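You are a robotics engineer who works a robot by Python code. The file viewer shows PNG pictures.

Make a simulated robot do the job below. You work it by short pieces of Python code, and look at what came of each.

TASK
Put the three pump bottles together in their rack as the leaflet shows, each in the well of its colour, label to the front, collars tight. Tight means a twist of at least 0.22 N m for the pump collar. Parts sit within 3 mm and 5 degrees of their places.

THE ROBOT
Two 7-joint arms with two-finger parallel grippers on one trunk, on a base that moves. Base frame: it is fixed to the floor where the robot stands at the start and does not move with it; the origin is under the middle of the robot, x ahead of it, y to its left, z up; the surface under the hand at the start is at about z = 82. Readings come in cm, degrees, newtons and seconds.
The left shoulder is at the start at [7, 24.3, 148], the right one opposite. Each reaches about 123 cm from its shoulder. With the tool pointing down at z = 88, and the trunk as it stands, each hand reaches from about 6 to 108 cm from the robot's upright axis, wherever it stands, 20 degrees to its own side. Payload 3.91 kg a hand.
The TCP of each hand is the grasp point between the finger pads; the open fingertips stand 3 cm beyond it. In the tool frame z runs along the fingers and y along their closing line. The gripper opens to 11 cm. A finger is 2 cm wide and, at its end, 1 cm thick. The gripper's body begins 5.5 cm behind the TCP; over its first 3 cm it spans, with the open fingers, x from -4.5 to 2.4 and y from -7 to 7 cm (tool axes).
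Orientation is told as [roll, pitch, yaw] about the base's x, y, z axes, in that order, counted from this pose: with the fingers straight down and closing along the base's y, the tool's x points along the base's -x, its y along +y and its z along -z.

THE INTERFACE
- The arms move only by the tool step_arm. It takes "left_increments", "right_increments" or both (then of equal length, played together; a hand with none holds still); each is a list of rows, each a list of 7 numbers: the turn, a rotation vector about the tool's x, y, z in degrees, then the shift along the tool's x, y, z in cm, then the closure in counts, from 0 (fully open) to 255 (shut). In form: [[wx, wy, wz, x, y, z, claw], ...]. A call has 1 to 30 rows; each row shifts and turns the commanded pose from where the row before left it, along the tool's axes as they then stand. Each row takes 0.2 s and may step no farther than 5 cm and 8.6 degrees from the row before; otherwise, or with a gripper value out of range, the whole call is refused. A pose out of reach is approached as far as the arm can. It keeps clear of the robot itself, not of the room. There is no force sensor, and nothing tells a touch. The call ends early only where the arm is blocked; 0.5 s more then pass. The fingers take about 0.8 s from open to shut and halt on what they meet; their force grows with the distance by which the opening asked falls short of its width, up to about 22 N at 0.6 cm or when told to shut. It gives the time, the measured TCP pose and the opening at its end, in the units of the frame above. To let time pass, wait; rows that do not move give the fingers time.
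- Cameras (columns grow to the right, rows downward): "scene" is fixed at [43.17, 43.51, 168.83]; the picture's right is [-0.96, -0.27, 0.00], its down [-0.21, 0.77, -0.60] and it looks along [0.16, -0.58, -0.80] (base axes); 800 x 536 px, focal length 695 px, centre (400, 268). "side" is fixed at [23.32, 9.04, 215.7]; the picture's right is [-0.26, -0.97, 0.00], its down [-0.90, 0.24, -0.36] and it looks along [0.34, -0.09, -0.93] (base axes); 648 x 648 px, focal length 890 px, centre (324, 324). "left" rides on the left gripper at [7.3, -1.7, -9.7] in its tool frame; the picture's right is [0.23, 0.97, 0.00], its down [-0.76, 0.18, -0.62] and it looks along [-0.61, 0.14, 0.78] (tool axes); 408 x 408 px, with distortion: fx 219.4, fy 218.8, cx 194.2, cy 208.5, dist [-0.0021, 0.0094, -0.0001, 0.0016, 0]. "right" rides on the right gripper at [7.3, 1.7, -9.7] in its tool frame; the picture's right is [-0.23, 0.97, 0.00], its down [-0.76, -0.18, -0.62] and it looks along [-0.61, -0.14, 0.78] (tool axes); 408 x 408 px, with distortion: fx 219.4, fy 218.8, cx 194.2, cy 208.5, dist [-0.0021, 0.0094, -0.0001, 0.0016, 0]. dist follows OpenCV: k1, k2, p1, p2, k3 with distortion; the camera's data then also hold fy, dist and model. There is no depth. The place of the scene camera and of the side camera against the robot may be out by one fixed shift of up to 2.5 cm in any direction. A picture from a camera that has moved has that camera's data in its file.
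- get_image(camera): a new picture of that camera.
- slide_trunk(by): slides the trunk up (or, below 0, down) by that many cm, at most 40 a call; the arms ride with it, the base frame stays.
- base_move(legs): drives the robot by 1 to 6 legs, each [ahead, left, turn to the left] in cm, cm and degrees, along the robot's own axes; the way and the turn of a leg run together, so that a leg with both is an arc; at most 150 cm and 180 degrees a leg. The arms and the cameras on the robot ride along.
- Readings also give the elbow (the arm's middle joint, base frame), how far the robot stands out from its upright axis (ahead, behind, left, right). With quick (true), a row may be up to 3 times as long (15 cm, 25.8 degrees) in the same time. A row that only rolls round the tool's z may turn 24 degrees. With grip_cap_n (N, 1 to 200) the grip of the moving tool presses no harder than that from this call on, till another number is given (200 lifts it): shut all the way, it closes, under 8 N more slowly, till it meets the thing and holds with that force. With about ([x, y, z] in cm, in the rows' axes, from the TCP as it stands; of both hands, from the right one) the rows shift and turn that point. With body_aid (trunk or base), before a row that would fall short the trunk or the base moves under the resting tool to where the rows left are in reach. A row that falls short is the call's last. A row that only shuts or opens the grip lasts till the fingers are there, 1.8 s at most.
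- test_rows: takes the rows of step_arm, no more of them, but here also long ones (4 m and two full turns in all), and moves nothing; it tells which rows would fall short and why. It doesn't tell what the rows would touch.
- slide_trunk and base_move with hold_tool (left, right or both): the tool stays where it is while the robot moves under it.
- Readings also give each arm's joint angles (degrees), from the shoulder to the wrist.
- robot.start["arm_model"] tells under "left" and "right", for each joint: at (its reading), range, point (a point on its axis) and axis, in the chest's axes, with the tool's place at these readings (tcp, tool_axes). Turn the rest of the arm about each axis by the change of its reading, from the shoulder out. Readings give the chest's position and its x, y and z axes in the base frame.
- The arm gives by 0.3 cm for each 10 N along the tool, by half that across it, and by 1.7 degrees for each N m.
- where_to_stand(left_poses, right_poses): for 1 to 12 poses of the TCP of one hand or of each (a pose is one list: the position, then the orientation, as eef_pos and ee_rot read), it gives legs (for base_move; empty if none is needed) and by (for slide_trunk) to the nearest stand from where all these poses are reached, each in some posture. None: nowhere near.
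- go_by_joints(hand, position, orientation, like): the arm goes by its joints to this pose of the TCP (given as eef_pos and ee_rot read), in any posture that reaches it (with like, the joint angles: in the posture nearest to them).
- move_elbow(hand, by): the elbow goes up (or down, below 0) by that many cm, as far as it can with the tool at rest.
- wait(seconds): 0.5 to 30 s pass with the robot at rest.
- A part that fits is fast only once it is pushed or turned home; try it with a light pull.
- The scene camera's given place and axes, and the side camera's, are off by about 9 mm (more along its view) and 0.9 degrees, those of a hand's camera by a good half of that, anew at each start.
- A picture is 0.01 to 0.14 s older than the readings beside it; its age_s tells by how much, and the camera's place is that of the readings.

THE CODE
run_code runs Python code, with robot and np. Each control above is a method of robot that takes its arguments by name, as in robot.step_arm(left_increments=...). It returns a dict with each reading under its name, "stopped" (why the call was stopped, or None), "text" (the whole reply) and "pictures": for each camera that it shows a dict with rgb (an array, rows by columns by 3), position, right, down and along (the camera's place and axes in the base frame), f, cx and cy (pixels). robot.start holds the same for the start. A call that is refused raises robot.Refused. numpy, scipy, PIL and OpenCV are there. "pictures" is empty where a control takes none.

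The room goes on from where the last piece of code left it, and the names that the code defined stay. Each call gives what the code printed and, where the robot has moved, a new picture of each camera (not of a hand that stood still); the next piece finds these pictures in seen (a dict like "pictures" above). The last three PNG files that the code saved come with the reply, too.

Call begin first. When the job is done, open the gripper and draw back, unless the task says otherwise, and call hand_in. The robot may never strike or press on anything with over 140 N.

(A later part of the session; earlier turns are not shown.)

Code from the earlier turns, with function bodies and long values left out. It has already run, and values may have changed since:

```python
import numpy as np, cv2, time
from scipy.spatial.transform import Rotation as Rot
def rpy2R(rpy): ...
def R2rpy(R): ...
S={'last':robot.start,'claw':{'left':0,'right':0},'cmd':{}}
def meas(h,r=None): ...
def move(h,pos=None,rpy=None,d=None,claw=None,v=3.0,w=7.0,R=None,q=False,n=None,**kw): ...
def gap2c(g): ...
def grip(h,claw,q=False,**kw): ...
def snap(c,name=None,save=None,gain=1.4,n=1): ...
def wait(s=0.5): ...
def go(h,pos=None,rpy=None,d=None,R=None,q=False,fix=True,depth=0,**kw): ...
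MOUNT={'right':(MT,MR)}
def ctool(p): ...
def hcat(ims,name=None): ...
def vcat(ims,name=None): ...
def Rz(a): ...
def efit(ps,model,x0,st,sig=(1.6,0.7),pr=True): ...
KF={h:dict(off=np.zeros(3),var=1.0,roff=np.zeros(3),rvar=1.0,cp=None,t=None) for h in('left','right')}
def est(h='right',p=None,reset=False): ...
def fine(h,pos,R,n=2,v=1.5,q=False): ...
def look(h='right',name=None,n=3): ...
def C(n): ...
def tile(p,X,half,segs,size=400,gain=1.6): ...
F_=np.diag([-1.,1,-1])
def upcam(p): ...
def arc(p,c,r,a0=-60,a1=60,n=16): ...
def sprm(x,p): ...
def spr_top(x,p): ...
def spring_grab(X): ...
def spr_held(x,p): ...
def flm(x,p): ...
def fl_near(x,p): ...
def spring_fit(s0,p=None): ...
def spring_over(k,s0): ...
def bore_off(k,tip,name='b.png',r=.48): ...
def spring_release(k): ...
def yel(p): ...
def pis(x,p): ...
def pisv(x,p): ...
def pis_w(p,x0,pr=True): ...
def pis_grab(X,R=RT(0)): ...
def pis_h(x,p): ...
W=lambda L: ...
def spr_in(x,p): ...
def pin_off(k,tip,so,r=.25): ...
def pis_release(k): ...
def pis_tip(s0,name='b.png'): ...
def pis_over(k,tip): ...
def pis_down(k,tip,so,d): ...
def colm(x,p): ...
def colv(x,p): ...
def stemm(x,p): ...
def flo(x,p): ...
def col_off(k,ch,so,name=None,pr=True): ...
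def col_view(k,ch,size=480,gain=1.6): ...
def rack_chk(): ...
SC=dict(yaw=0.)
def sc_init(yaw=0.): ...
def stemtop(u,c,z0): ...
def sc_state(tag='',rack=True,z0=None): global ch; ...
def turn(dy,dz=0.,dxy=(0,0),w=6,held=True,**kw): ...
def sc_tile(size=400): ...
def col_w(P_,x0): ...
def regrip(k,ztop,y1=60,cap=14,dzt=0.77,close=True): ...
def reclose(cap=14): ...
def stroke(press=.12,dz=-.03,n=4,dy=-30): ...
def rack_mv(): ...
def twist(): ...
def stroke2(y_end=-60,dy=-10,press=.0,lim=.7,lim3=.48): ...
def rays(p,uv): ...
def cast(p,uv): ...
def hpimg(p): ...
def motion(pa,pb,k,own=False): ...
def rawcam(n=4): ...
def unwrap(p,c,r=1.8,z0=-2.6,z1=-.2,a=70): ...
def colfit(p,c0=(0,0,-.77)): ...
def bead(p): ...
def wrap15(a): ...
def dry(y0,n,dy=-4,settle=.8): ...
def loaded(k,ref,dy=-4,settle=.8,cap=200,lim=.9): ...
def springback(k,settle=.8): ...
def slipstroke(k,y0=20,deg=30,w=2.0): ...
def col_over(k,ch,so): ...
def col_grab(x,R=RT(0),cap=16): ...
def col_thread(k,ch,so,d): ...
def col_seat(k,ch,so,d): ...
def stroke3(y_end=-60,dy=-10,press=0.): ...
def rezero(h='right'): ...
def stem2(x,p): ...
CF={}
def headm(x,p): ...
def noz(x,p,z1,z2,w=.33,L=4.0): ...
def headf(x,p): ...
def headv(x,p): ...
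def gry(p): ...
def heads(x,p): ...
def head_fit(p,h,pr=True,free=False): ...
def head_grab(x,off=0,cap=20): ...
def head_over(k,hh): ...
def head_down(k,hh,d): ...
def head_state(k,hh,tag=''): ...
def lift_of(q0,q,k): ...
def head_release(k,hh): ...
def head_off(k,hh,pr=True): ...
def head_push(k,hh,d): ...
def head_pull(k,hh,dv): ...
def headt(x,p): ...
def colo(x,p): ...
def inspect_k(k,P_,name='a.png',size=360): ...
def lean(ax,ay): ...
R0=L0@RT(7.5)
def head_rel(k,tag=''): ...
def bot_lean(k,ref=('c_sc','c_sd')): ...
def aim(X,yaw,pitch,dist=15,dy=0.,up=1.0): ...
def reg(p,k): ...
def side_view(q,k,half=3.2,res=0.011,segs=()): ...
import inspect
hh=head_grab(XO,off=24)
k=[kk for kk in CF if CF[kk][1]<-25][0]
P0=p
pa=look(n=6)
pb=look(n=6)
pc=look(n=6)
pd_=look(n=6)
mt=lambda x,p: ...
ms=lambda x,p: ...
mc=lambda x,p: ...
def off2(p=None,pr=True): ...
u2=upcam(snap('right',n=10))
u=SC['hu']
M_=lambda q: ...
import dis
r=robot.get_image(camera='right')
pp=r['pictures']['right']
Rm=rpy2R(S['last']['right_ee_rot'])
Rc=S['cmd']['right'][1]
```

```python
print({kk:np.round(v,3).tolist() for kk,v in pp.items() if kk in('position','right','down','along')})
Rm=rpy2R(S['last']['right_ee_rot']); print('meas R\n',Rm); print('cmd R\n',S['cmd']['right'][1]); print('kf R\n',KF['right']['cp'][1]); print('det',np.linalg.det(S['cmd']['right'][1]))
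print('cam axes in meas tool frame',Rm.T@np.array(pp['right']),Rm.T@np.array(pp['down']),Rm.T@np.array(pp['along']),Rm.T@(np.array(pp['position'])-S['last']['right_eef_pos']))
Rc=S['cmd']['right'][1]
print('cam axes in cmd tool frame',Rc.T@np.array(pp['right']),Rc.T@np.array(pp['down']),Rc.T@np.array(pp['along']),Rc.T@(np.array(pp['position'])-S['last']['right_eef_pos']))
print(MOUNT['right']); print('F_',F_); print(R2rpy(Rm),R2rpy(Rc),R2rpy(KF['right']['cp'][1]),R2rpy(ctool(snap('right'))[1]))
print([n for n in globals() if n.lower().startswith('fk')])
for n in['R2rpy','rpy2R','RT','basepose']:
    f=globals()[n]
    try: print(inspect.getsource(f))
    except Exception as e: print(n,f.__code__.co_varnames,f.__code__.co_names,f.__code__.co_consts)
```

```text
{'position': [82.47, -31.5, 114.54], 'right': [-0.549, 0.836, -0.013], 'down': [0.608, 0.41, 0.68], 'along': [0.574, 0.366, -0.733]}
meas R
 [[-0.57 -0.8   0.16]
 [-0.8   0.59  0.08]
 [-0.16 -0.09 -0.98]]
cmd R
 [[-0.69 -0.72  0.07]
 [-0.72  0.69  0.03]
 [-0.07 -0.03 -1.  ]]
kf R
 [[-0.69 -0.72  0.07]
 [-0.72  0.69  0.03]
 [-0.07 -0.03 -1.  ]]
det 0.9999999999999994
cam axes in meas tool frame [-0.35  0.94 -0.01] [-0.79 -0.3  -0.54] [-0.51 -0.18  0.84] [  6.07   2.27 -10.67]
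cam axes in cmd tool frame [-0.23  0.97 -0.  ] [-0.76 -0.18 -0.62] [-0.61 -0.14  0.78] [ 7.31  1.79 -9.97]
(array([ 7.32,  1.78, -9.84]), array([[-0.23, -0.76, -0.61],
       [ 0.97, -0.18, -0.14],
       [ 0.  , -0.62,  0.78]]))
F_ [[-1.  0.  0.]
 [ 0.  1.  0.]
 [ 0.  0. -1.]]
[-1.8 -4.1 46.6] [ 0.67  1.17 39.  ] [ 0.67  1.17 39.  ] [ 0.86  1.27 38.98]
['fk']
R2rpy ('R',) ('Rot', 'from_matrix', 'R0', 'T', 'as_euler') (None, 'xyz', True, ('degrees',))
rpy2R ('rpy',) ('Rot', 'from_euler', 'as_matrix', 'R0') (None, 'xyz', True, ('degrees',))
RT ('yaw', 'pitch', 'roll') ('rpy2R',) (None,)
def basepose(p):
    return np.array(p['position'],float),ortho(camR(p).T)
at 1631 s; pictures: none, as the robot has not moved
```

```python
print('bad R0',R0, Rot.from_matrix(R0@F_.T).as_euler('xyz',degrees=True)); R0bad=R0.copy()
R0=np.diag([-1.,1.,-1.])
import types,builtins
use={}
def names(co):
    s={i.argval for i in dis.get_instructions(co) if i.opname in('LOAD_GLOBAL','LOAD_NAME')}
    for c in co.co_consts:
        if isinstance(c,types.CodeType): s|=names(c)
    return s
G=globals()
for n,f in list(G.items()):
    if isinstance(f,types.FunctionType) and f.__globals__ is G:
        for g in names(f.__code__):
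            if g in G and not isinstance(G[g],(types.FunctionType,types.ModuleType,type)): use.setdefault(g,[]).append(n)
for g,fs in sorted(use.items()): print(g,'|',str(G[g])[:70].replace('\n',' '),'|',fs[:5])
print(R2rpy(S['cmd']['right'][1]),R2rpy(meas('right')[1]),R2rpy(S['cmd']['left'][1]),R2rpy(meas('left')[1]))
t,Rt=est(reset=True); print(t,R2rpy(Rt),KF['right']['roff'])
```

```text
bad R0 [[-0.99 -0.13  0.1 ]
 [-0.13  0.99 -0.03]
 [-0.09 -0.05 -0.99]] [-2.71 -5.19  7.62]
AM | {'left': {'at': [46.9, 21.64, -36.57, 82.84, 42.62, -110.28, 32.45], ' | ['fk', 'swivel', 'badness']
BM | [-0.03  0.   -0.01 -0.01  3.61  0.78] | ['barrel_off']
BT | {'blue': array([66.96,  0.67, 96.31,  0.81,  1.35]), 'green': array([5 | ['grab_bottle']
CAL | {'right': array([-0.57, -0.53,  0.37, -0.41,  0.7 , -0.38]), 'scene':  | ['corr', 'BA', 'toolcam']
CF | {'green': array([ 87.1 , -10.51,  98.33]), 'blue': array([ 88.26, -18. | ['head_off', 'head_push', 'inspect_k', 'head_rel', 'reg']
DB | {'r0': {'position': array([ 63.95, -47.6 , 121.03]), 'right': array([  | ['snap', 'avg', 'sheet', 'match', 'BA']
DP | {'c0': array([-0.03, -0.08,  0.03, -0.01,  0.02, -0.03]), 'c1': array( | ['match', 'BA', 'C']
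FO | {'right': [(11, 1, -1, (114.5, 187.8)), (11, -1, -1, (126, 208.5)), (1 | ['BA']
F_ | [[-1.  0.  0.]  [ 0.  1.  0.]  [ 0.  0. -1.]] | ['upcam', 'pump_pt', 'barrel_off', 'spring_grab', 'spring_fit']
GH | [-0.28 -0.02  2.88] | ['ring_over']
GOFF | {'green': array([0.  , 0.08, 0.  ]), 'blue': array([ 0.08, -0.04,  0.  | ['neck_by_ring', 'pump_in']
HP | [{'position': array([48.44, -9.67, 93.87]), 'right': array([0.17, 0.98 | ['pump_over']
KF | {'left': {'off': array([0., 0., 0.]), 'var': 1.0, 'roff': array([0., 0 | ['fine', 'est', 'to', 'dev', 'descend']
LL | [-2.78  2.09 -3.81 -8.46] | ['mheld']
LM | {'g': {'X': array([81.6 , 13.25, 86.48]), 'e1': array([-0.01, -1.  , - | ['match', 'BA']
LOG | [{'k': 'blue', 'tot': 300.0, 'pa': {'position': array([ 85.49, -11.57, | ['regrip']
Lo | [77.77 -5.49 81.3 ] | ['Lpt']
Lr | [-0.03 -1.    0.  ] | ['Lpt']
Lu | [ 0.5  -0.02  0.87] | ['Lpt']
MOUNT | {'right': (array([ 7.32,  1.78, -9.84]), array([[-0.23, -0.76, -0.61], | ['BA', 'toolcam', 'ctool']
NDIR | 186.9 | ['head_over', 'head_release', 'inspect_k', 'head_rel']
NK | {'green': array([ 87.01, -10.47,  96.62]), 'blue': array([ 88.25, -18. | ['ring_over', 'ring_drop', 'neck_by_ring', 'pump_over', 'pump_in']
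NZ | [-0.31, -0.4, 0.31] | ['headv']
R | [[-1.  0.  0.]  [ 0.  1.  0.]  [ 0.  0. -1.]] | ['pis_over', 'col_over']
R0 | [[-1.  0.  0.]  [ 0.  1.  0.]  [ 0.  0. -1.]] | ['rpy2R', 'R2rpy']
RKL | [82.16 -6.84 83.  ] | ['rack_chk', 'rack_mv']
RKR | [ 85.62 -31.8   83.  ] | ['rack_chk']
RS | [ 1.  -1.  -0.5] | ['ringm', 'held_ring', 'ringt', 'ring_near']
RY | 7.9 | ['pump_in', 'lean0']
Rt | [[-0.69 -0.72  0.07]  [-0.72  0.69  0.03]  [-0.07 -0.03 -1.  ]] | ['W']
S | {'last': {'stopped': None, 'text': "t: 1630.6\nleft_eef_pos: [73.86, 3 | ['meas', 'sync', 'rep', 'send', 'move']
SC | {'yaw': 0.0, 'R0': array([[-1.  ,  0.  ,  0.  ],        [ 0.  ,  1.  , | ['sc_init', 'sc_state', 'turn', 'sc_tile', 'col_w']
SF | {'green': array([ 87.1 , -10.59, 101.42,  87.12, -10.57]), 'blue': arr | ['head_off', 'head_over', 'head_release']
V7 | {'green': {'position': array([ 79.34,  -9.16, 115.21]), 'right': array | ['head_release', 'head_pull']
WELL | {'green': array([ 87.  , -10.42,   0.  ]), 'blue': array([ 88.15, -18. | ['over_well']
ZB | 97.05 | ['spring_over', 'bore_off', 'spring_release', 'pin_off', 'pis_release']
ZF | 94.71459077569925 | ['pb_grab']
ZG | 96.8 | ['barrel_off']
ZN | 96.62 | ['ring_over']
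ZS | 97.5 | ['pin_off', 'pis_over']
b | [ 0.   -0.02] | ['m1']
ch | [ 0.05  0.   -0.76] | ['sc_state']
ex | [0.76 0.65 0.  ] | ['off2']
ey | [-0.65  0.76  0.  ] | ['off2']
g | g | ['m1g']
hh | [ -0.17   0.01  -1.45 146.05   0.36   1.26] | ['off2', 'M_']
k | orange | ['lean0', 'off2']
robot | <__main__.Robot object at 0x7f608dfb4980> | ['send', 'test', 'elbow', 'snap', 'wait']
t | [ 89.52 -27.11 104.93] | ['W']
views | ['c0', 'c1', 'c2', 'c3', 'c4', 'c5', 'c6', 'c7', 'c8', 'c9', 'c10', 'c | ['match', 'BA']
[-1.88 -4.12 46.54] [-1.8 -4.1 46.6] [  0. -40.   0.] [  0.4 -39.7  -0.1]
[ 89.49 -27.14 105.24] [-1.72 -4.07 46.54] [0.07 0.16 0.01]
at 1631 s; pictures: none, as the robot has not moved
```

```python
rezero(); Rcur=S['cmd']['right'][1].copy()
move('right',d=[0,0,3.2],v=1.2,q=True); cp=S['cmd']['right'][0]
go('right',[cp[0]-9,cp[1]-1,108],R=Rcur,v=2.5,q=True)
Rdn=Rz(-26)@Rcur
go('right',[71,-29,98],R=Rdn,v=2.5,q=True); est(); print(S['last']['right_elbow'])
fine('right',[70,-30,88],Rdn,v=2)
p=look(n=4); hcat([tile(p,[70,-30,84],7,[],size=600,gain=1.8)],'a.png')
```

```text
[21.77, -42.12, 105.75]
fine tool [ 70.   -29.98  88.06] [-1.97 -4.23 20.43] err [0.   0.02 0.06] [-0.05 -0.13 -0.12] off [-0.1   0.1  -0.07] j [15, 32, -18, 92, 33, -93, -4] elb [ 19. -41. 105.]
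at 1637 s; pictures: scene, right, side, a.png
```

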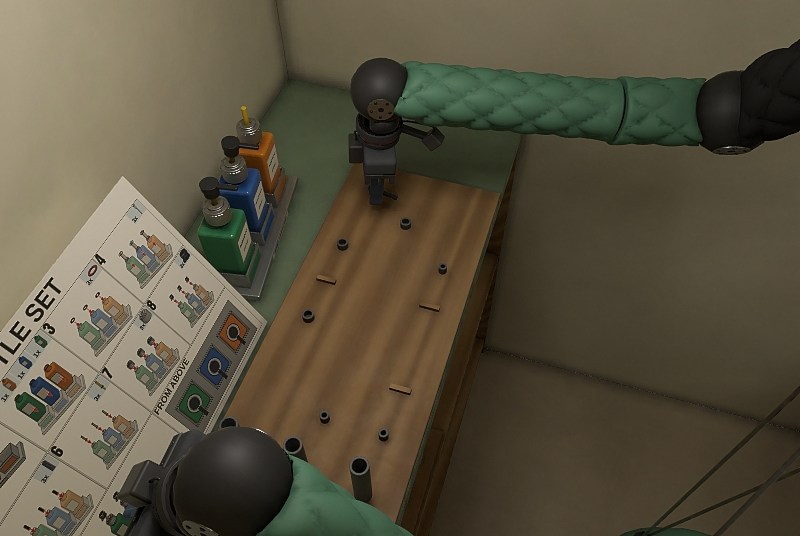

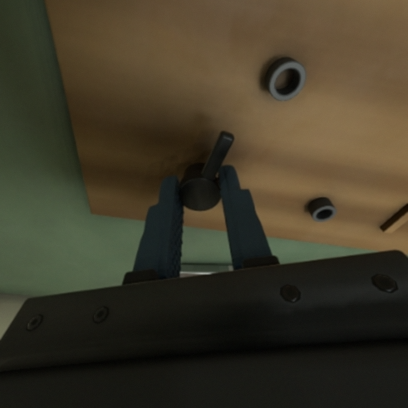

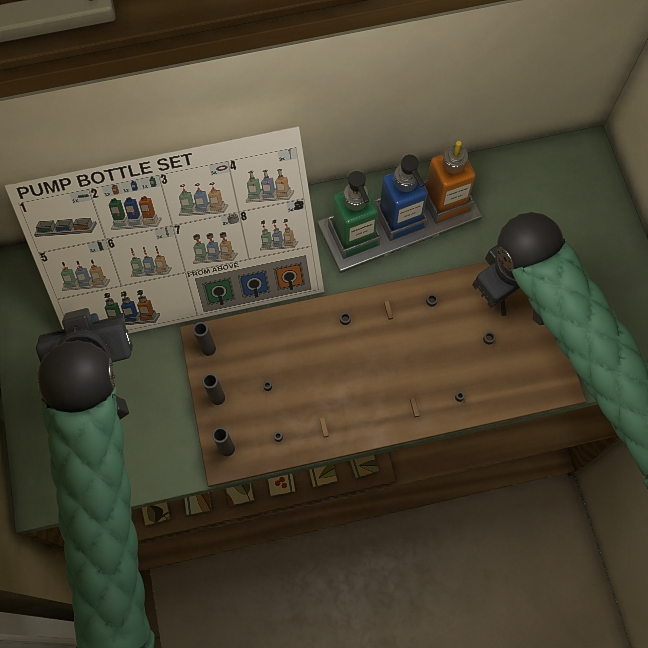

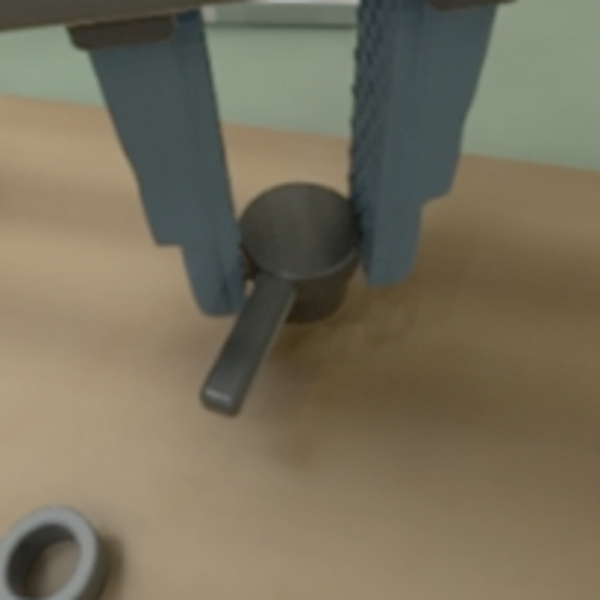

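```python
move('right',d=[0,0,-1.1],v=.6,q=True); est()
for i in range(8):
    move('right',d=[0,0,-.12],v=.4,q=True); p,c,dv=head_state(k,hh)
    if dv[2]>.17: break
move('right',d=[0,0,dv[2]-.05],q=True)
grip('right',gap2c(2.9),q=True); grip('right',gap2c(3.6),q=True); grip('right',gap2c(5.5),q=True); wait(.6); est(reset=True); rezero()
move('right',d=[0,0,2.5],v=1,q=True); est()
p=look(n=5); t,Rt=p['tool']; x=head_fit(p,[69.95,-30,85.05,166]); x=head_fit(p,x); XO=x.copy()
hcat([tile(p,x[:3],5,[L for L,_ in heads(x,p)],size=600,gain=2),tile(p,x[:3],5,[],size=600,gain=2)],'a.png')
```

```text
z 86.98 dev [-0.    0.04  0.08] head in hand [  0.01  -1.44 145.5 ] bottom 83.54 gap 2.44
 z 86.82 dev [-0.08  0.04  0.05] head in hand [  0.01  -1.44 145.49] bottom 83.38 gap 2.44
 z 86.69 dev [-0.05 -0.06  0.03] head in hand [  0.01  -1.45 145.47] bottom 83.24 gap 2.44
 z 86.52 dev [ 0.03 -0.05 -0.02] head in hand [  0.01  -1.44 145.45] bottom 83.08 gap 2.44
 z 86.48 dev [ 0.02 -0.06  0.07] head in hand [  0.01  -1.44 145.44] bottom 83.04 gap 2.44
 z 86.53 dev [0.01 0.04 0.23] head in hand [  0.01  -1.44 145.43] bottom 83.08 gap 2.44
[ 70.09 -30.01  85.05 167.31   0.36   1.26] score 2.173
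[ 70.09 -30.01  85.05 167.3    0.36   1.26] score 2.173
at 1645 s; pictures: scene, right, side, a.png
```

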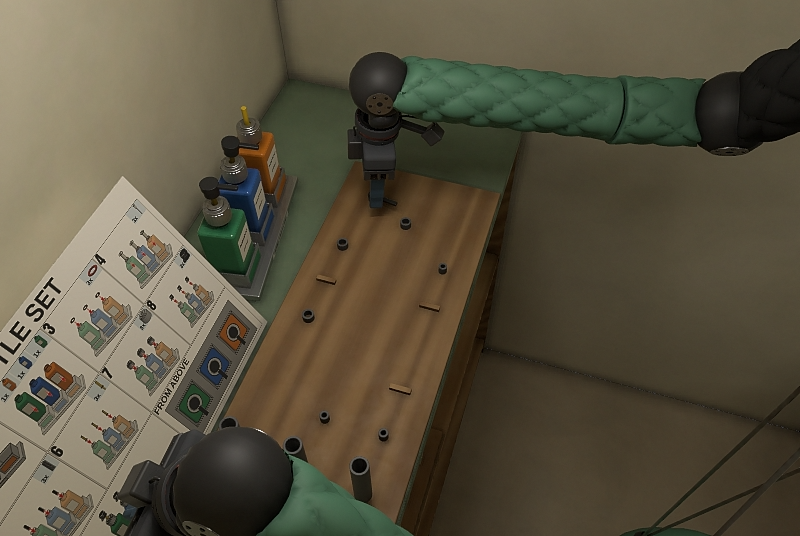

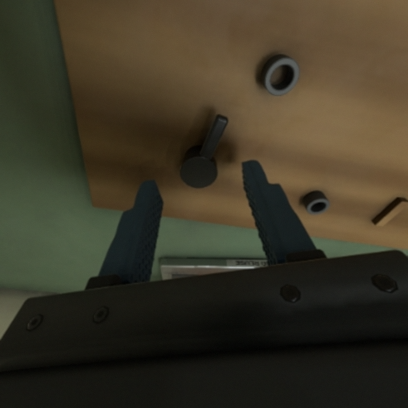

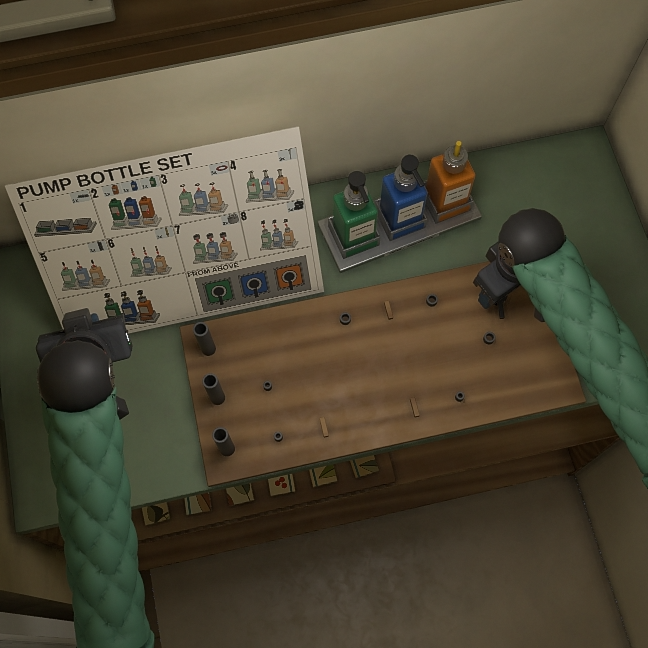

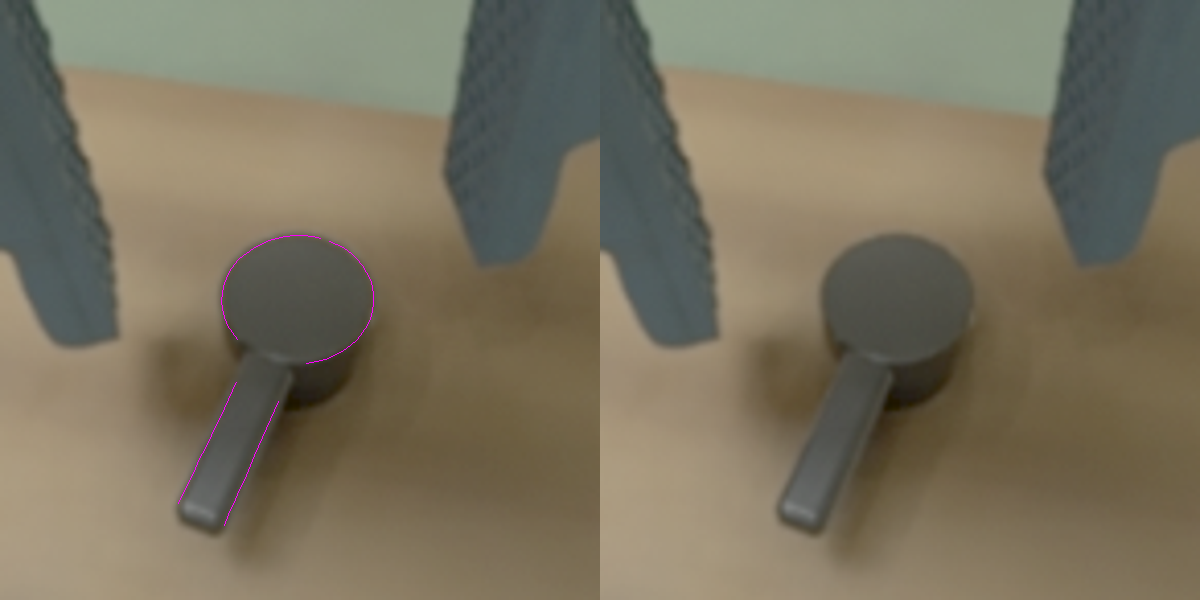

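```python
go('right',[70.09,-30.01,89.3],[0,0,XO[3]-180+20],v=1.5,q=True); est()
p=look(n=5); XO=head_fit(p,XO)
hh=head_grab(XO,off=20); print(hh, S['last']['right_ee_rot'])
```

```text
[ 70.04 -30.02  85.05 167.95   0.36   1.26] score 2.311
[ 70.04 -30.04  85.05 168.14   0.36   1.26] score 2.213
fine tool [ 70.02 -30.01  86.49] [-0.06 -0.12  7.91] err [-0.02  0.03 -0.01] [-0.04 -0.13 -0.04] off [-0.07 -0.03 -0.09] j [16, 29, -15, 88, 31, -96, 5] elb [ 20. -39. 103.]
[ 70.08 -30.05  85.05 169.33   0.36   1.26] score 2.256
head in tool frame before [  0.05  -0.05  -1.44 161.43]
t=1648.7 right pos [ 70.02 -29.91  86.48] rot [ 0.1 -0.2  7.9] gap 2.46 | err [-0.06  0.07 -0.1 ] [ 0.2  0.2 -0.3] | j [16, 29, -15, 88, 32, -96, 4] elb [20, -39, 103]
gap 2.46 gap 2.46 gap 2.46 [ -0.09   0.01  -1.44 161.61   0.36   1.26] score 2.174
gap 2.46
[ -0.13   0.02  -1.44 160.1    0.36   1.26] score 2.224
[ -0.13   0.02  -1.44 160.1    0.36   1.26] [0.1, -0.2, 7.9]
at 1652 s; pictures: scene, right, side, a.png
```

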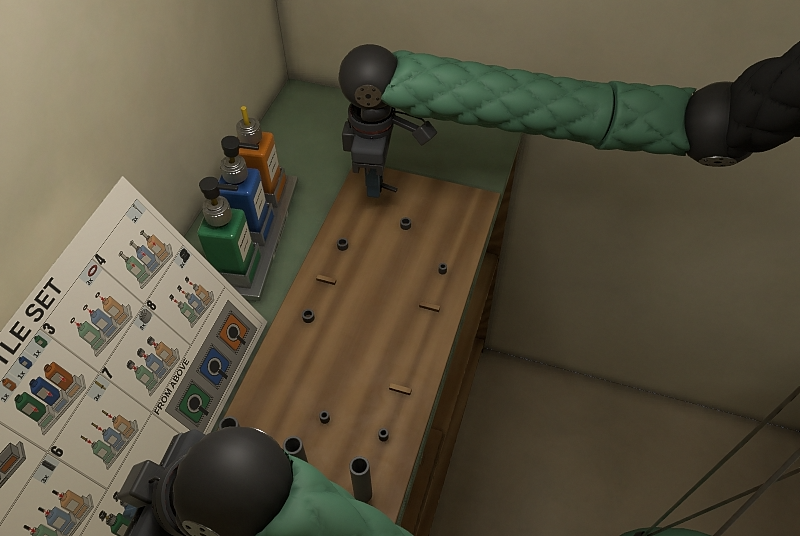

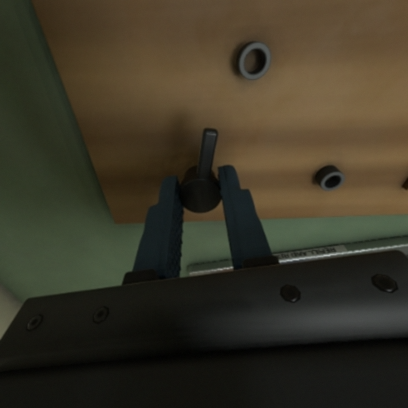

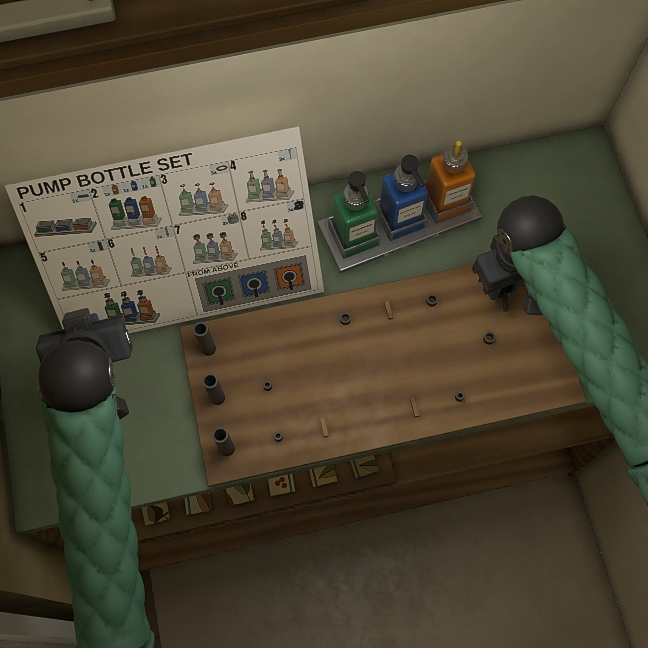

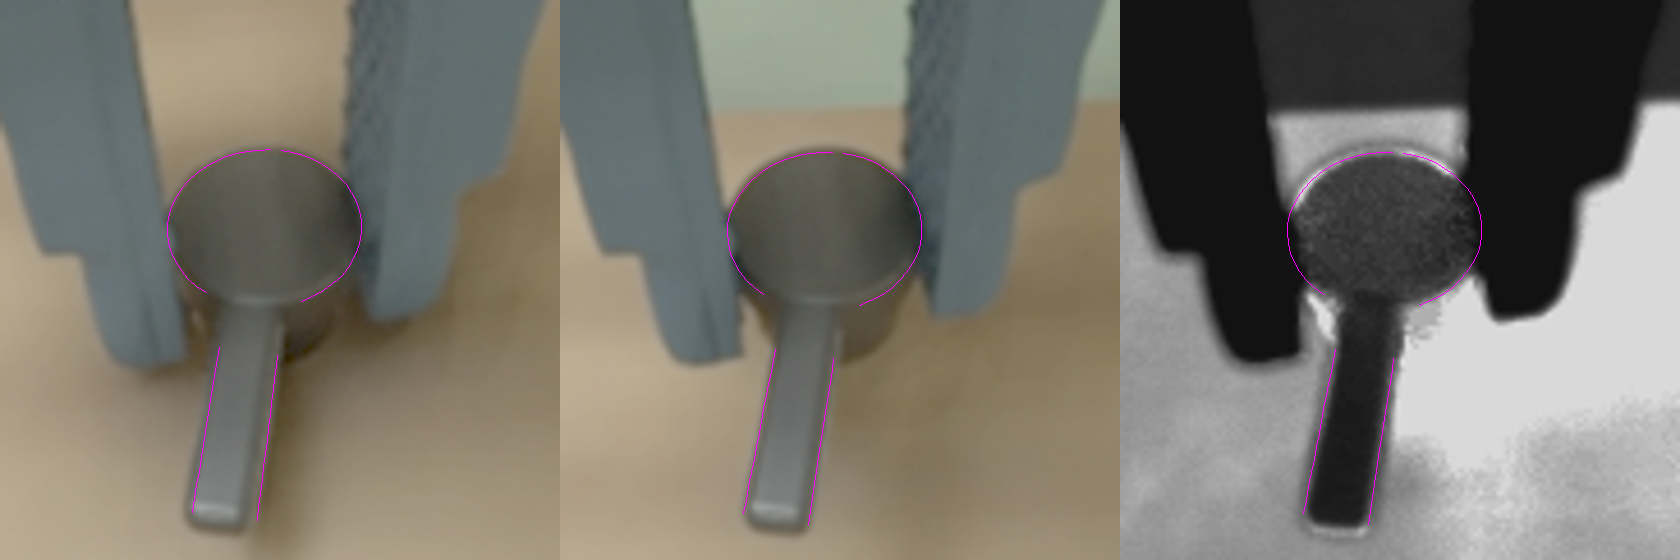

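```python
u=SC['hu']
for x0_ in(-.05,-.1,-.15):
    c=efit([u],heads,[x0_,0.01,-1.44,160.5,.36,1.26],[.03,.03,0,.8,0,0],sig=(1.,.7))
hh=efit([u],heads,[-.08,0.01,-1.44,160.5,.36,1.26],[.03,.03,0,.8,0,0],sig=(1.,.7))
go('right',[72,-28,99],[0,0,15],v=2.5,q=True)
d=head_over(k,hh); print(d,S['last']['right_elbow'],S['last']['right_ee_rot'])
```

```text
[ -0.08   0.02  -1.44 160.23   0.36   1.26] score 2.195
[ -0.08   0.02  -1.44 160.23   0.36   1.26] score 2.195
[ -0.08   0.02  -1.44 160.24   0.36   1.26] score 2.195
[ -0.08   0.02  -1.44 160.23   0.36   1.26] score 2.195
fine tool [ 89.53 -27.16 107.79] [-0.04  0.   26.48] err [ 0.01 -0.02 -0.01] [-0.04 -0.01 -0.19] off [ 0.05  0.12 -0.02] j [46, 29, -29, 72, 42, -105, -11] elb [ 41. -38. 117.]
head in hand [ -0.09   0.02  -1.44 160.36] bottom z 104.35 collar-CF [0.01 0.02] stem-socket [-0.    0.03] nozzle 186.7
head in hand [ -0.09   0.01  -1.44 160.25] bottom z 102.11 collar-CF [-0.06 -0.01] stem-socket [-0.01 -0.02] nozzle 186.7
[-0.01 -0.02] [40.28, -37.78, 116.52] [-0.1, -0.1, 26.4]
at 1661 s; pictures: scene, right, side, b.png
```

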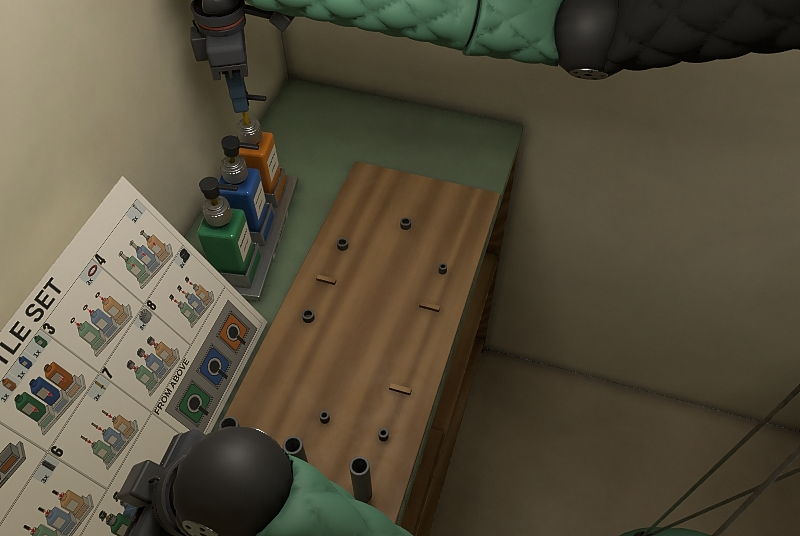

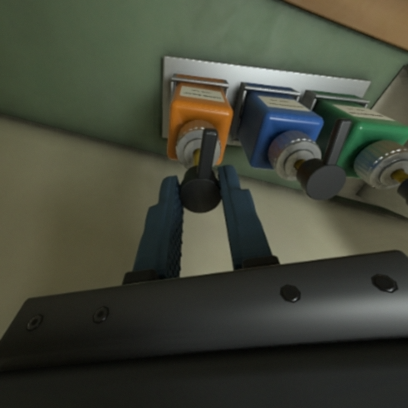

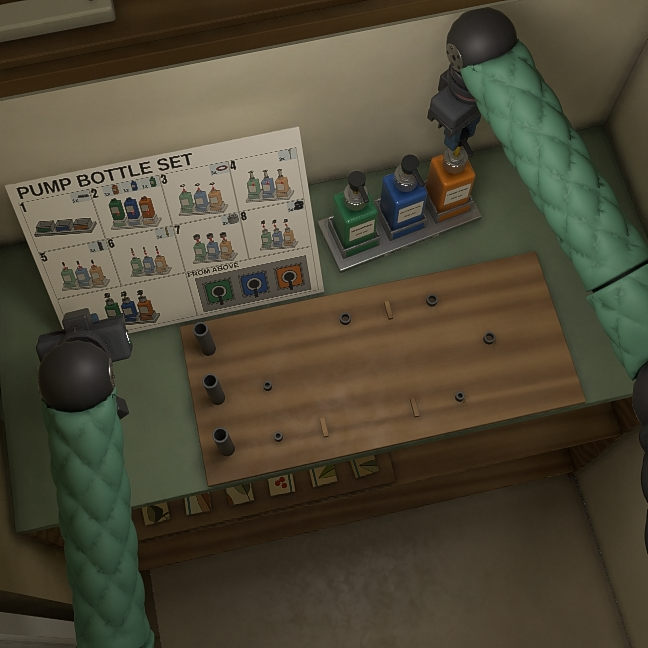

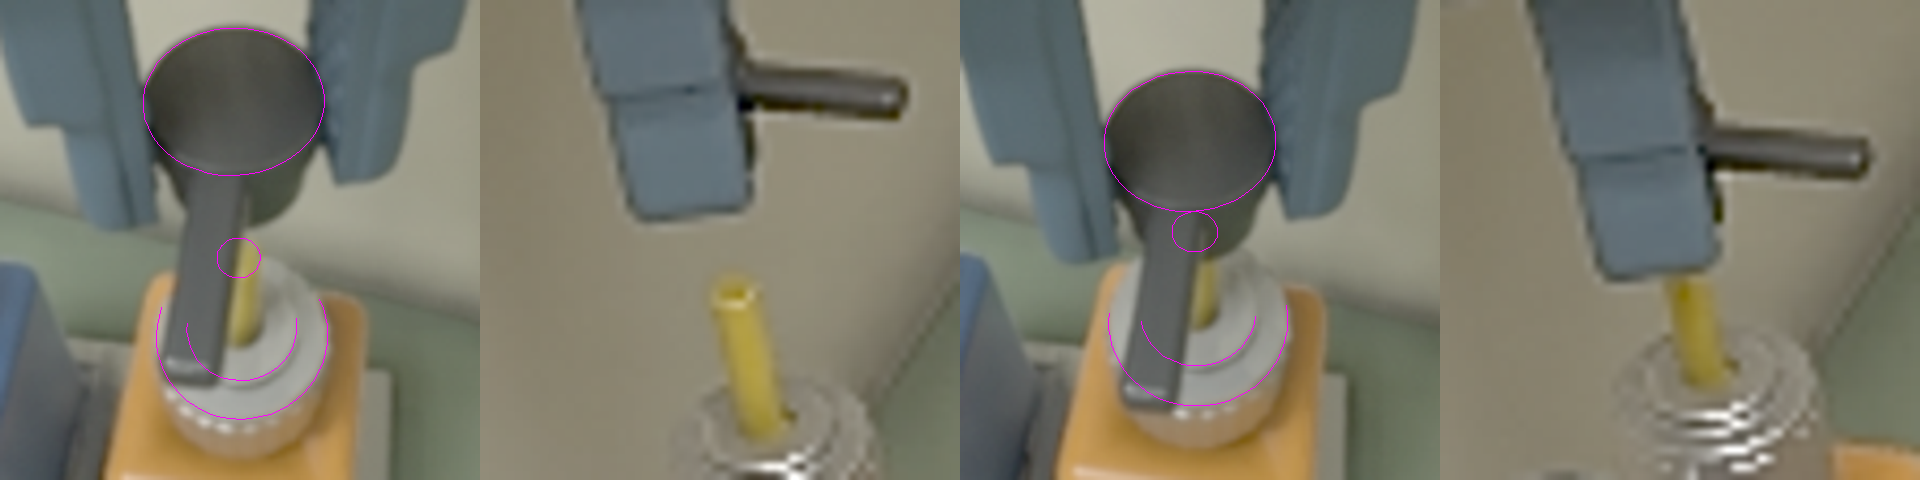

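```python
zb,dv=head_push(k,hh,d); print(zb,dv)
```

```text
head in hand [ -0.09   0.01  -1.44 160.24] bottom z 101.74 collar-CF [-0.11  0.07] stem-socket [-0.06  0.09] nozzle 186.6
head in hand [ -0.09   0.01  -1.44 160.29] bottom z 101.47 collar-CF [-0.14 -0.01] stem-socket [-0.03 -0.02] nozzle 186.6
 z 104.76 dev [ 0.03 -0.03  0.11] head in hand [  0.02  -1.43 160.34] bottom 101.33 gap 2.46
 z 104.66 dev [-0.09  0.    0.15] head in hand [  0.01  -1.43 160.28] bottom 101.23 gap 2.46
 z 104.54 dev [-0.03 -0.06  0.18] head in hand [  0.01  -1.43 160.27] bottom 101.11 gap 2.46
 z 104.45 dev [-0.07  0.01  0.25] head in hand [  0.01  -1.42 160.27] bottom 101.03 gap 2.46
 z 104.34 dev [-0.08  0.07  0.28] head in hand [  0.01  -1.43 160.32] bottom 100.91 gap 2.46
 z 104.29 dev [-0.06  0.05  0.38] head in hand [  0.01  -1.43 160.2 ] bottom 100.86 gap 2.46
 z 104.14 dev [-0.09  0.09  0.38] head in hand [  0.01  -1.43 160.2 ] bottom 100.71 gap 2.46
 z 103.91 dev [0.07 0.01 0.3 ] head in hand [  0.01  -1.42 160.26] bottom 100.48 gap 2.46
 z 103.80 dev [-0.16  0.21  0.35] head in hand [  0.02  -1.43 160.41] bottom 100.38 gap 2.46
 z 103.79 dev [0.01 0.08 0.49] head in hand [  0.02  -1.43 160.35] bottom 100.36 gap 2.46
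 z 103.76 dev [0.04 0.06 0.6 ] head in hand [  0.02  -1.43 160.4 ] bottom 100.33 gap 2.46
 z 103.78 dev [-0.04  0.03  0.78] head in hand [  0.02  -1.43 160.42] bottom 100.35 gap 2.46
100.35296969519491 [-0.04  0.03  0.78]
at 1668 s; pictures: scene, right, side, a.png
```

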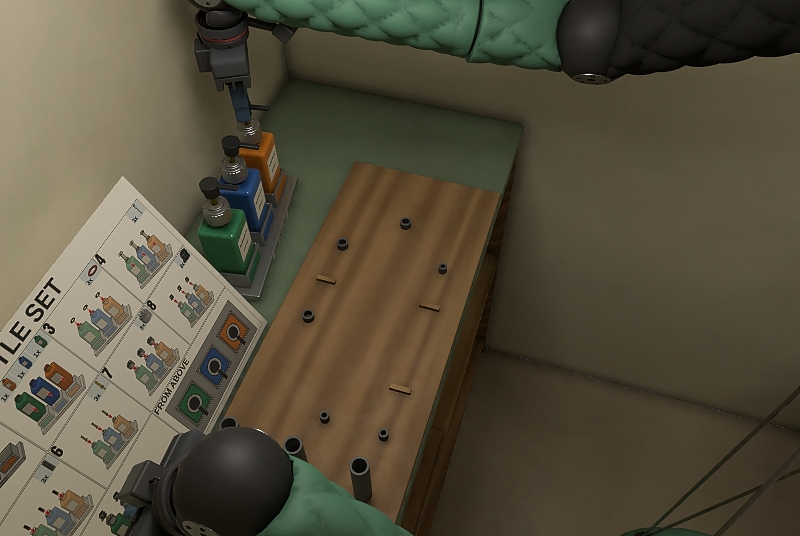

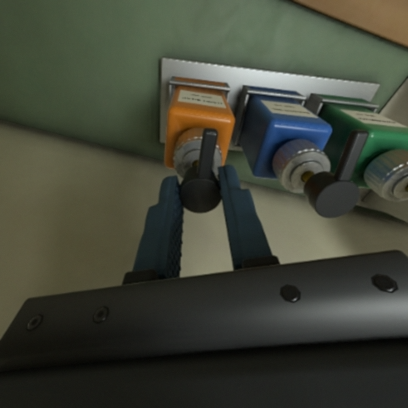

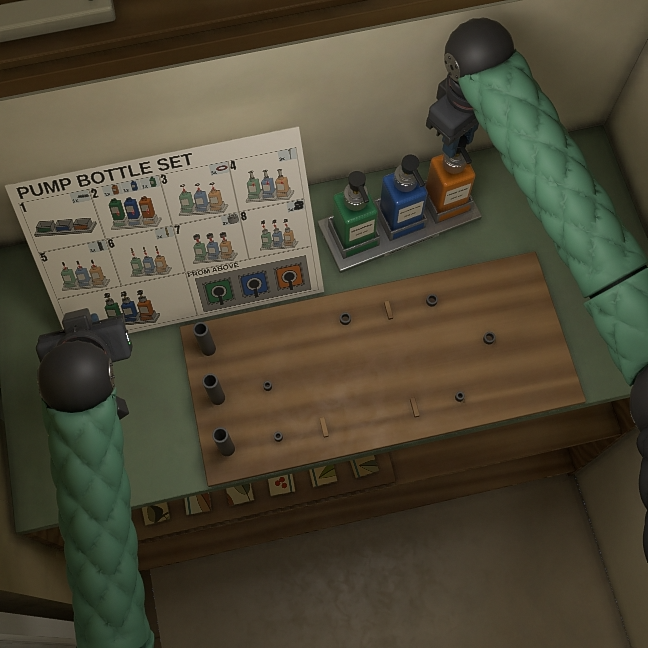

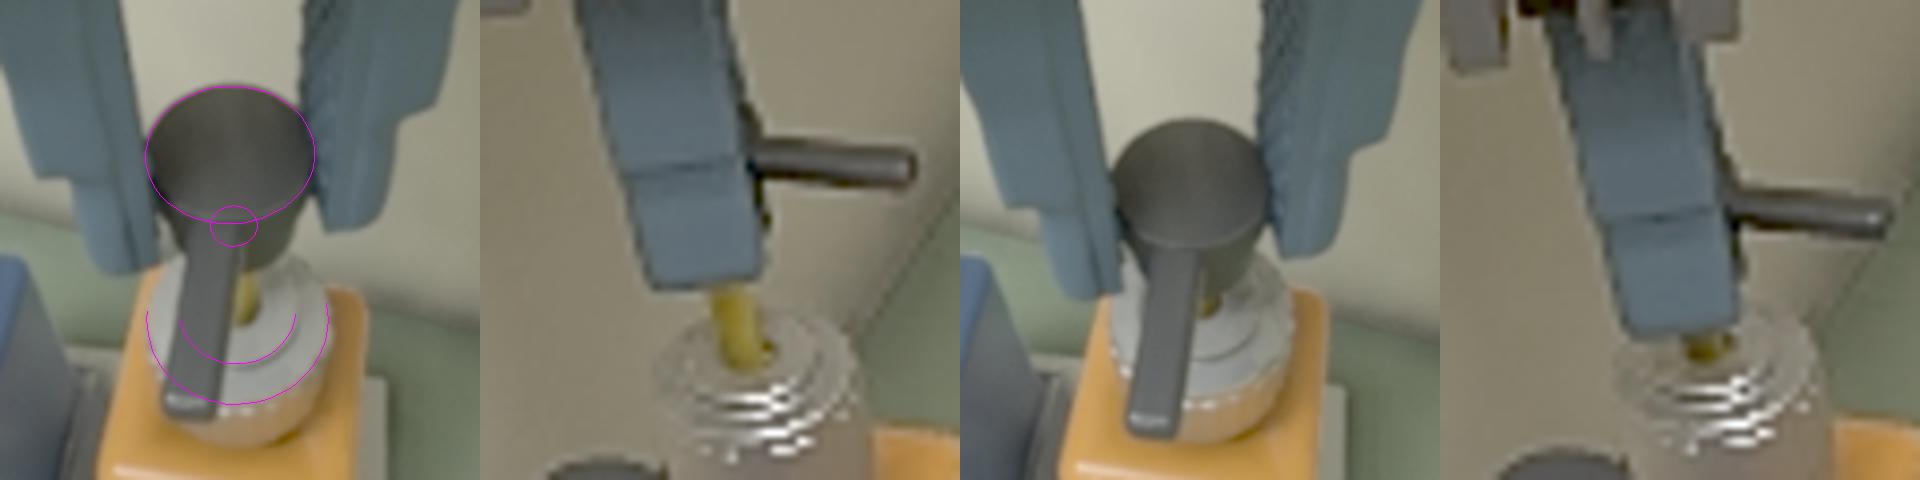

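```python
move('right',d=[0,0,.35],v=.4,q=True); p,c,dv=head_state(k,hh)
move('right',d=[0,0,dv[2]-.14],v=.4,q=True); p,c,dv=head_state(k,hh)
print('bottle',bot_lean(k,('o_sc','o_sd')))
grip('right',gap2c(3.0),q=True); grip('right',gap2c(4.2),q=True); wait(.6); est(reset=True); rezero()
print('bottle',bot_lean(k,('o_sc','o_sd')))
p1=look('right','hf1_'+k,n=6)
move('right',d=[0,0,3.2],v=1,q=True); est(); p2=look('right','hf2_'+k,n=6)
cp=S['cmd']['right'][0]; go('right',[cp[0]-10,cp[1]-1,107],[0,-15,0],v=2.5,q=True); est(); p3=look('right','hf3_'+k,n=6); q=C(snap('scene','hf4_'+k,n=6))
x,im=inspect_k(k,[p1,p2,p3,q],size=450)
```

```text
z 103.80 dev [-0.1   0.1   0.45] head in hand [  0.02  -1.43 160.43] bottom 100.38 gap 2.46
 z 103.83 dev [-0.06  0.18  0.17] head in hand [  0.02  -1.43 160.36] bottom 100.40 gap 2.46
bottle [([0.0, 0.01], 0.94), ([0.01, 0.01], 0.95)]
bottle [([0.0, -0.01], 0.95), ([0.0, -0.0], 0.96)]
orange collar shift per view [[-0.09, 0.05], [-0.0, 0.05], [0.17, 0.15], [-0.01, -0.08]]
  head top - collar [0.07 0.06 3.72] nozzle 187.1 lean x,y [-0.96  1.58]
at 1674 s; pictures: scene, right, side, a.png
```

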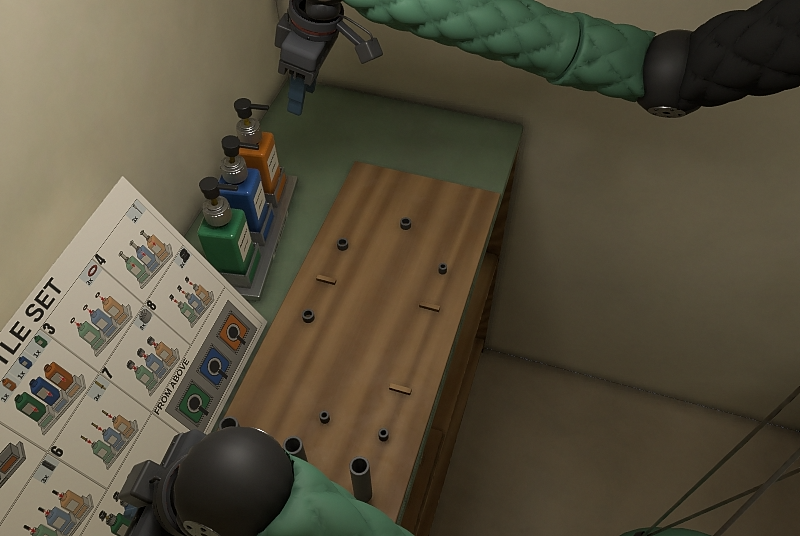

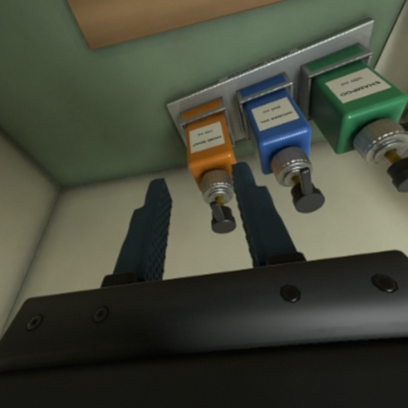

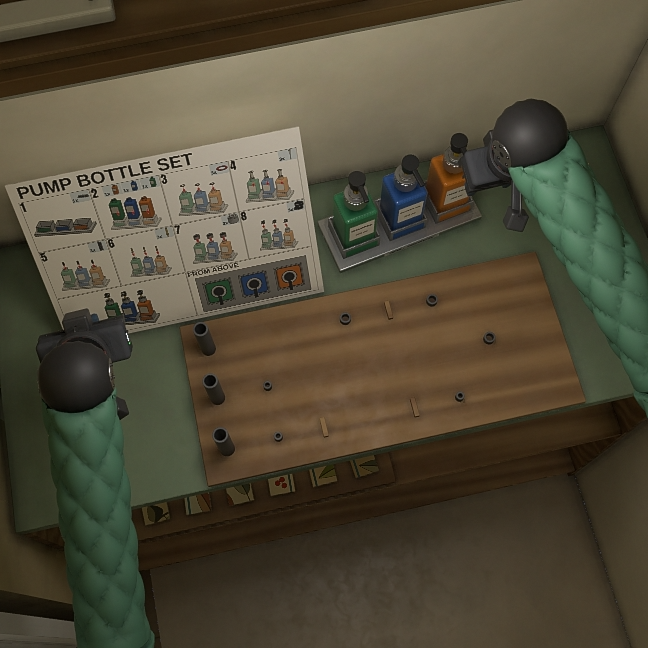

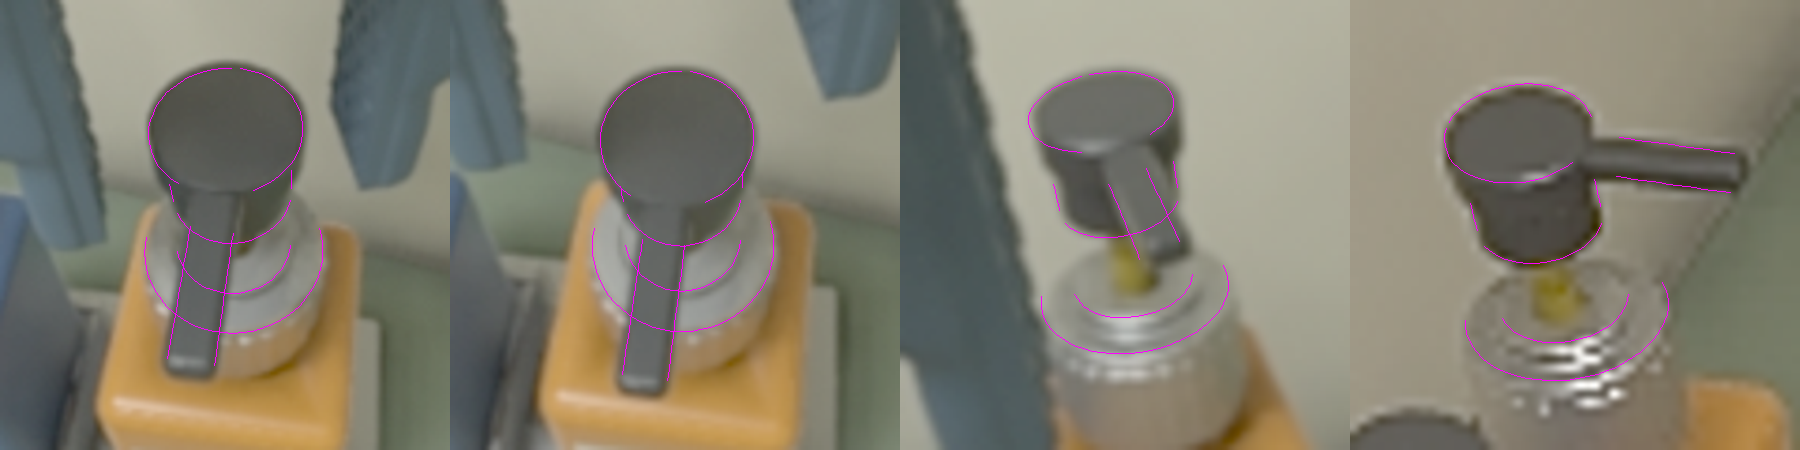

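```python
k='blue'; grip('right',gap2c(7),q=True)
PB=[]
for pos,rpy in (([80,-19,106.5],[0,-15,5]),([84,-24,107],[0,-8,45]),([88,-18.8,107.5],[0,0,27]),([85,-14,107],[0,-8,-35]),([88,-18.8,107.5],[0,0,7])):
    go('right',pos,rpy,v=2.5,q=True); est(); PB.append(look(n=6))
q=C(snap('scene','b_sc',n=8)); snap('side','b_sd',n=8)
x,im=inspect_k(k,PB+[q],size=320)
print(S['last']['right_ee_rot'],bot_lean(k,('o_sc','o_sd')))
```

```text
blue collar shift per view [[0.02, -0.03], [0.0, 0.02], [-0.24, -0.07], [-0.06, -0.03], [-0.09, -0.01], [0.12, -0.07]]
  head top - collar [-0.61 -0.12  3.95] nozzle 189.7 lean x,y [-5.71 -0.98]
[0.0, 0.2, 7.1] [([-0.0, -0.01], 0.95), ([-0.0, 0.0], 0.96)]
at 1683 s; pictures: scene, right, side, a.png
```

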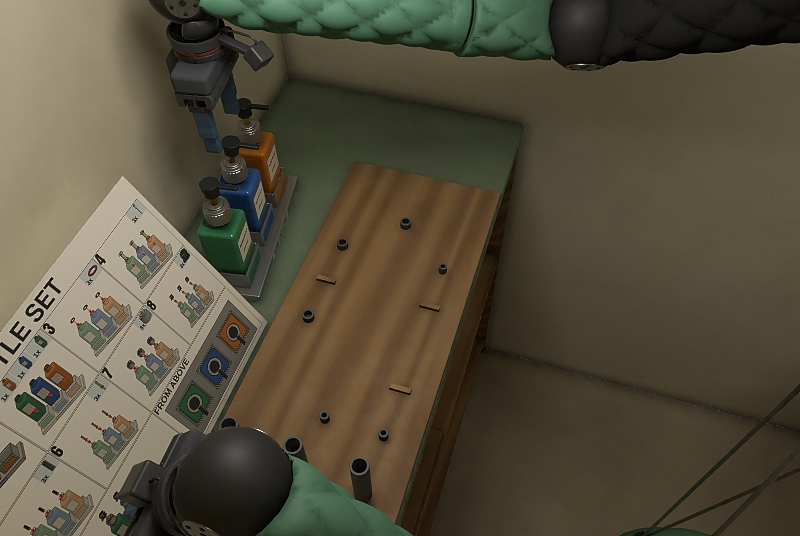

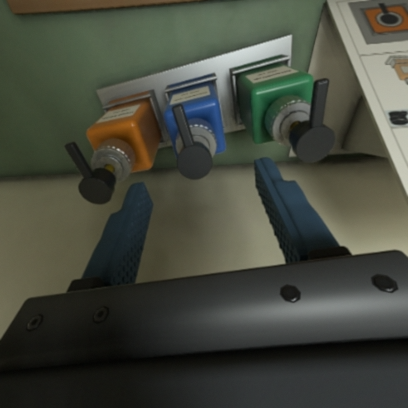

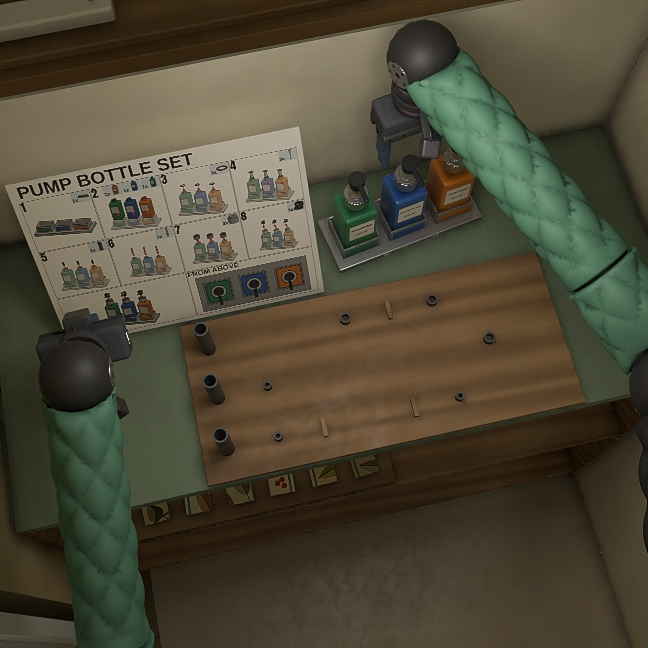

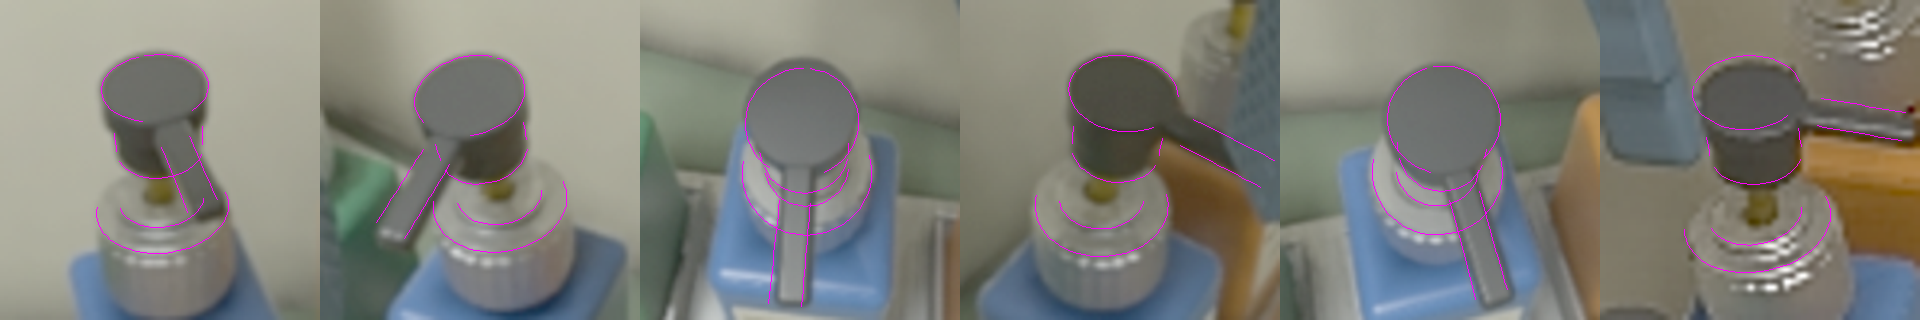

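```python
c0=np.r_[CF[k][:2],98.32]
xb=efit(PB,headt,[c0[0]-.55,c0[1]-.1,102.27,189,-5.7,-1],[.05,.05,.05,1,1,1],sig=(1.3,.7)); print(xb[:3]-c0,xb[3:])
x2,_=inspect_k(k,[PB[0],PB[1],PB[3],PB[4]],name='b.png',size=480)
hcat([tile(q_,c0+[-.6,0,1.8],4.0,[L for L,_ in headt(xb,q_)+colo(c0,q_)],size=380,gain=2) for q_ in PB],'a.png')
```

```text
[ 87.59 -18.94 102.34 190.19  -7.4    0.24] score 3.303
[-0.67 -0.09  4.02] [190.19  -7.4    0.24]
blue collar shift per view [[0.02, -0.03], [0.0, 0.02], [-0.06, -0.03], [-0.09, -0.01]]
  head top - collar [-0.59 -0.11  3.98] nozzle 189.7 lean x,y [-6.82 -0.71]
at 1683 s; pictures: b.png, a.png
```

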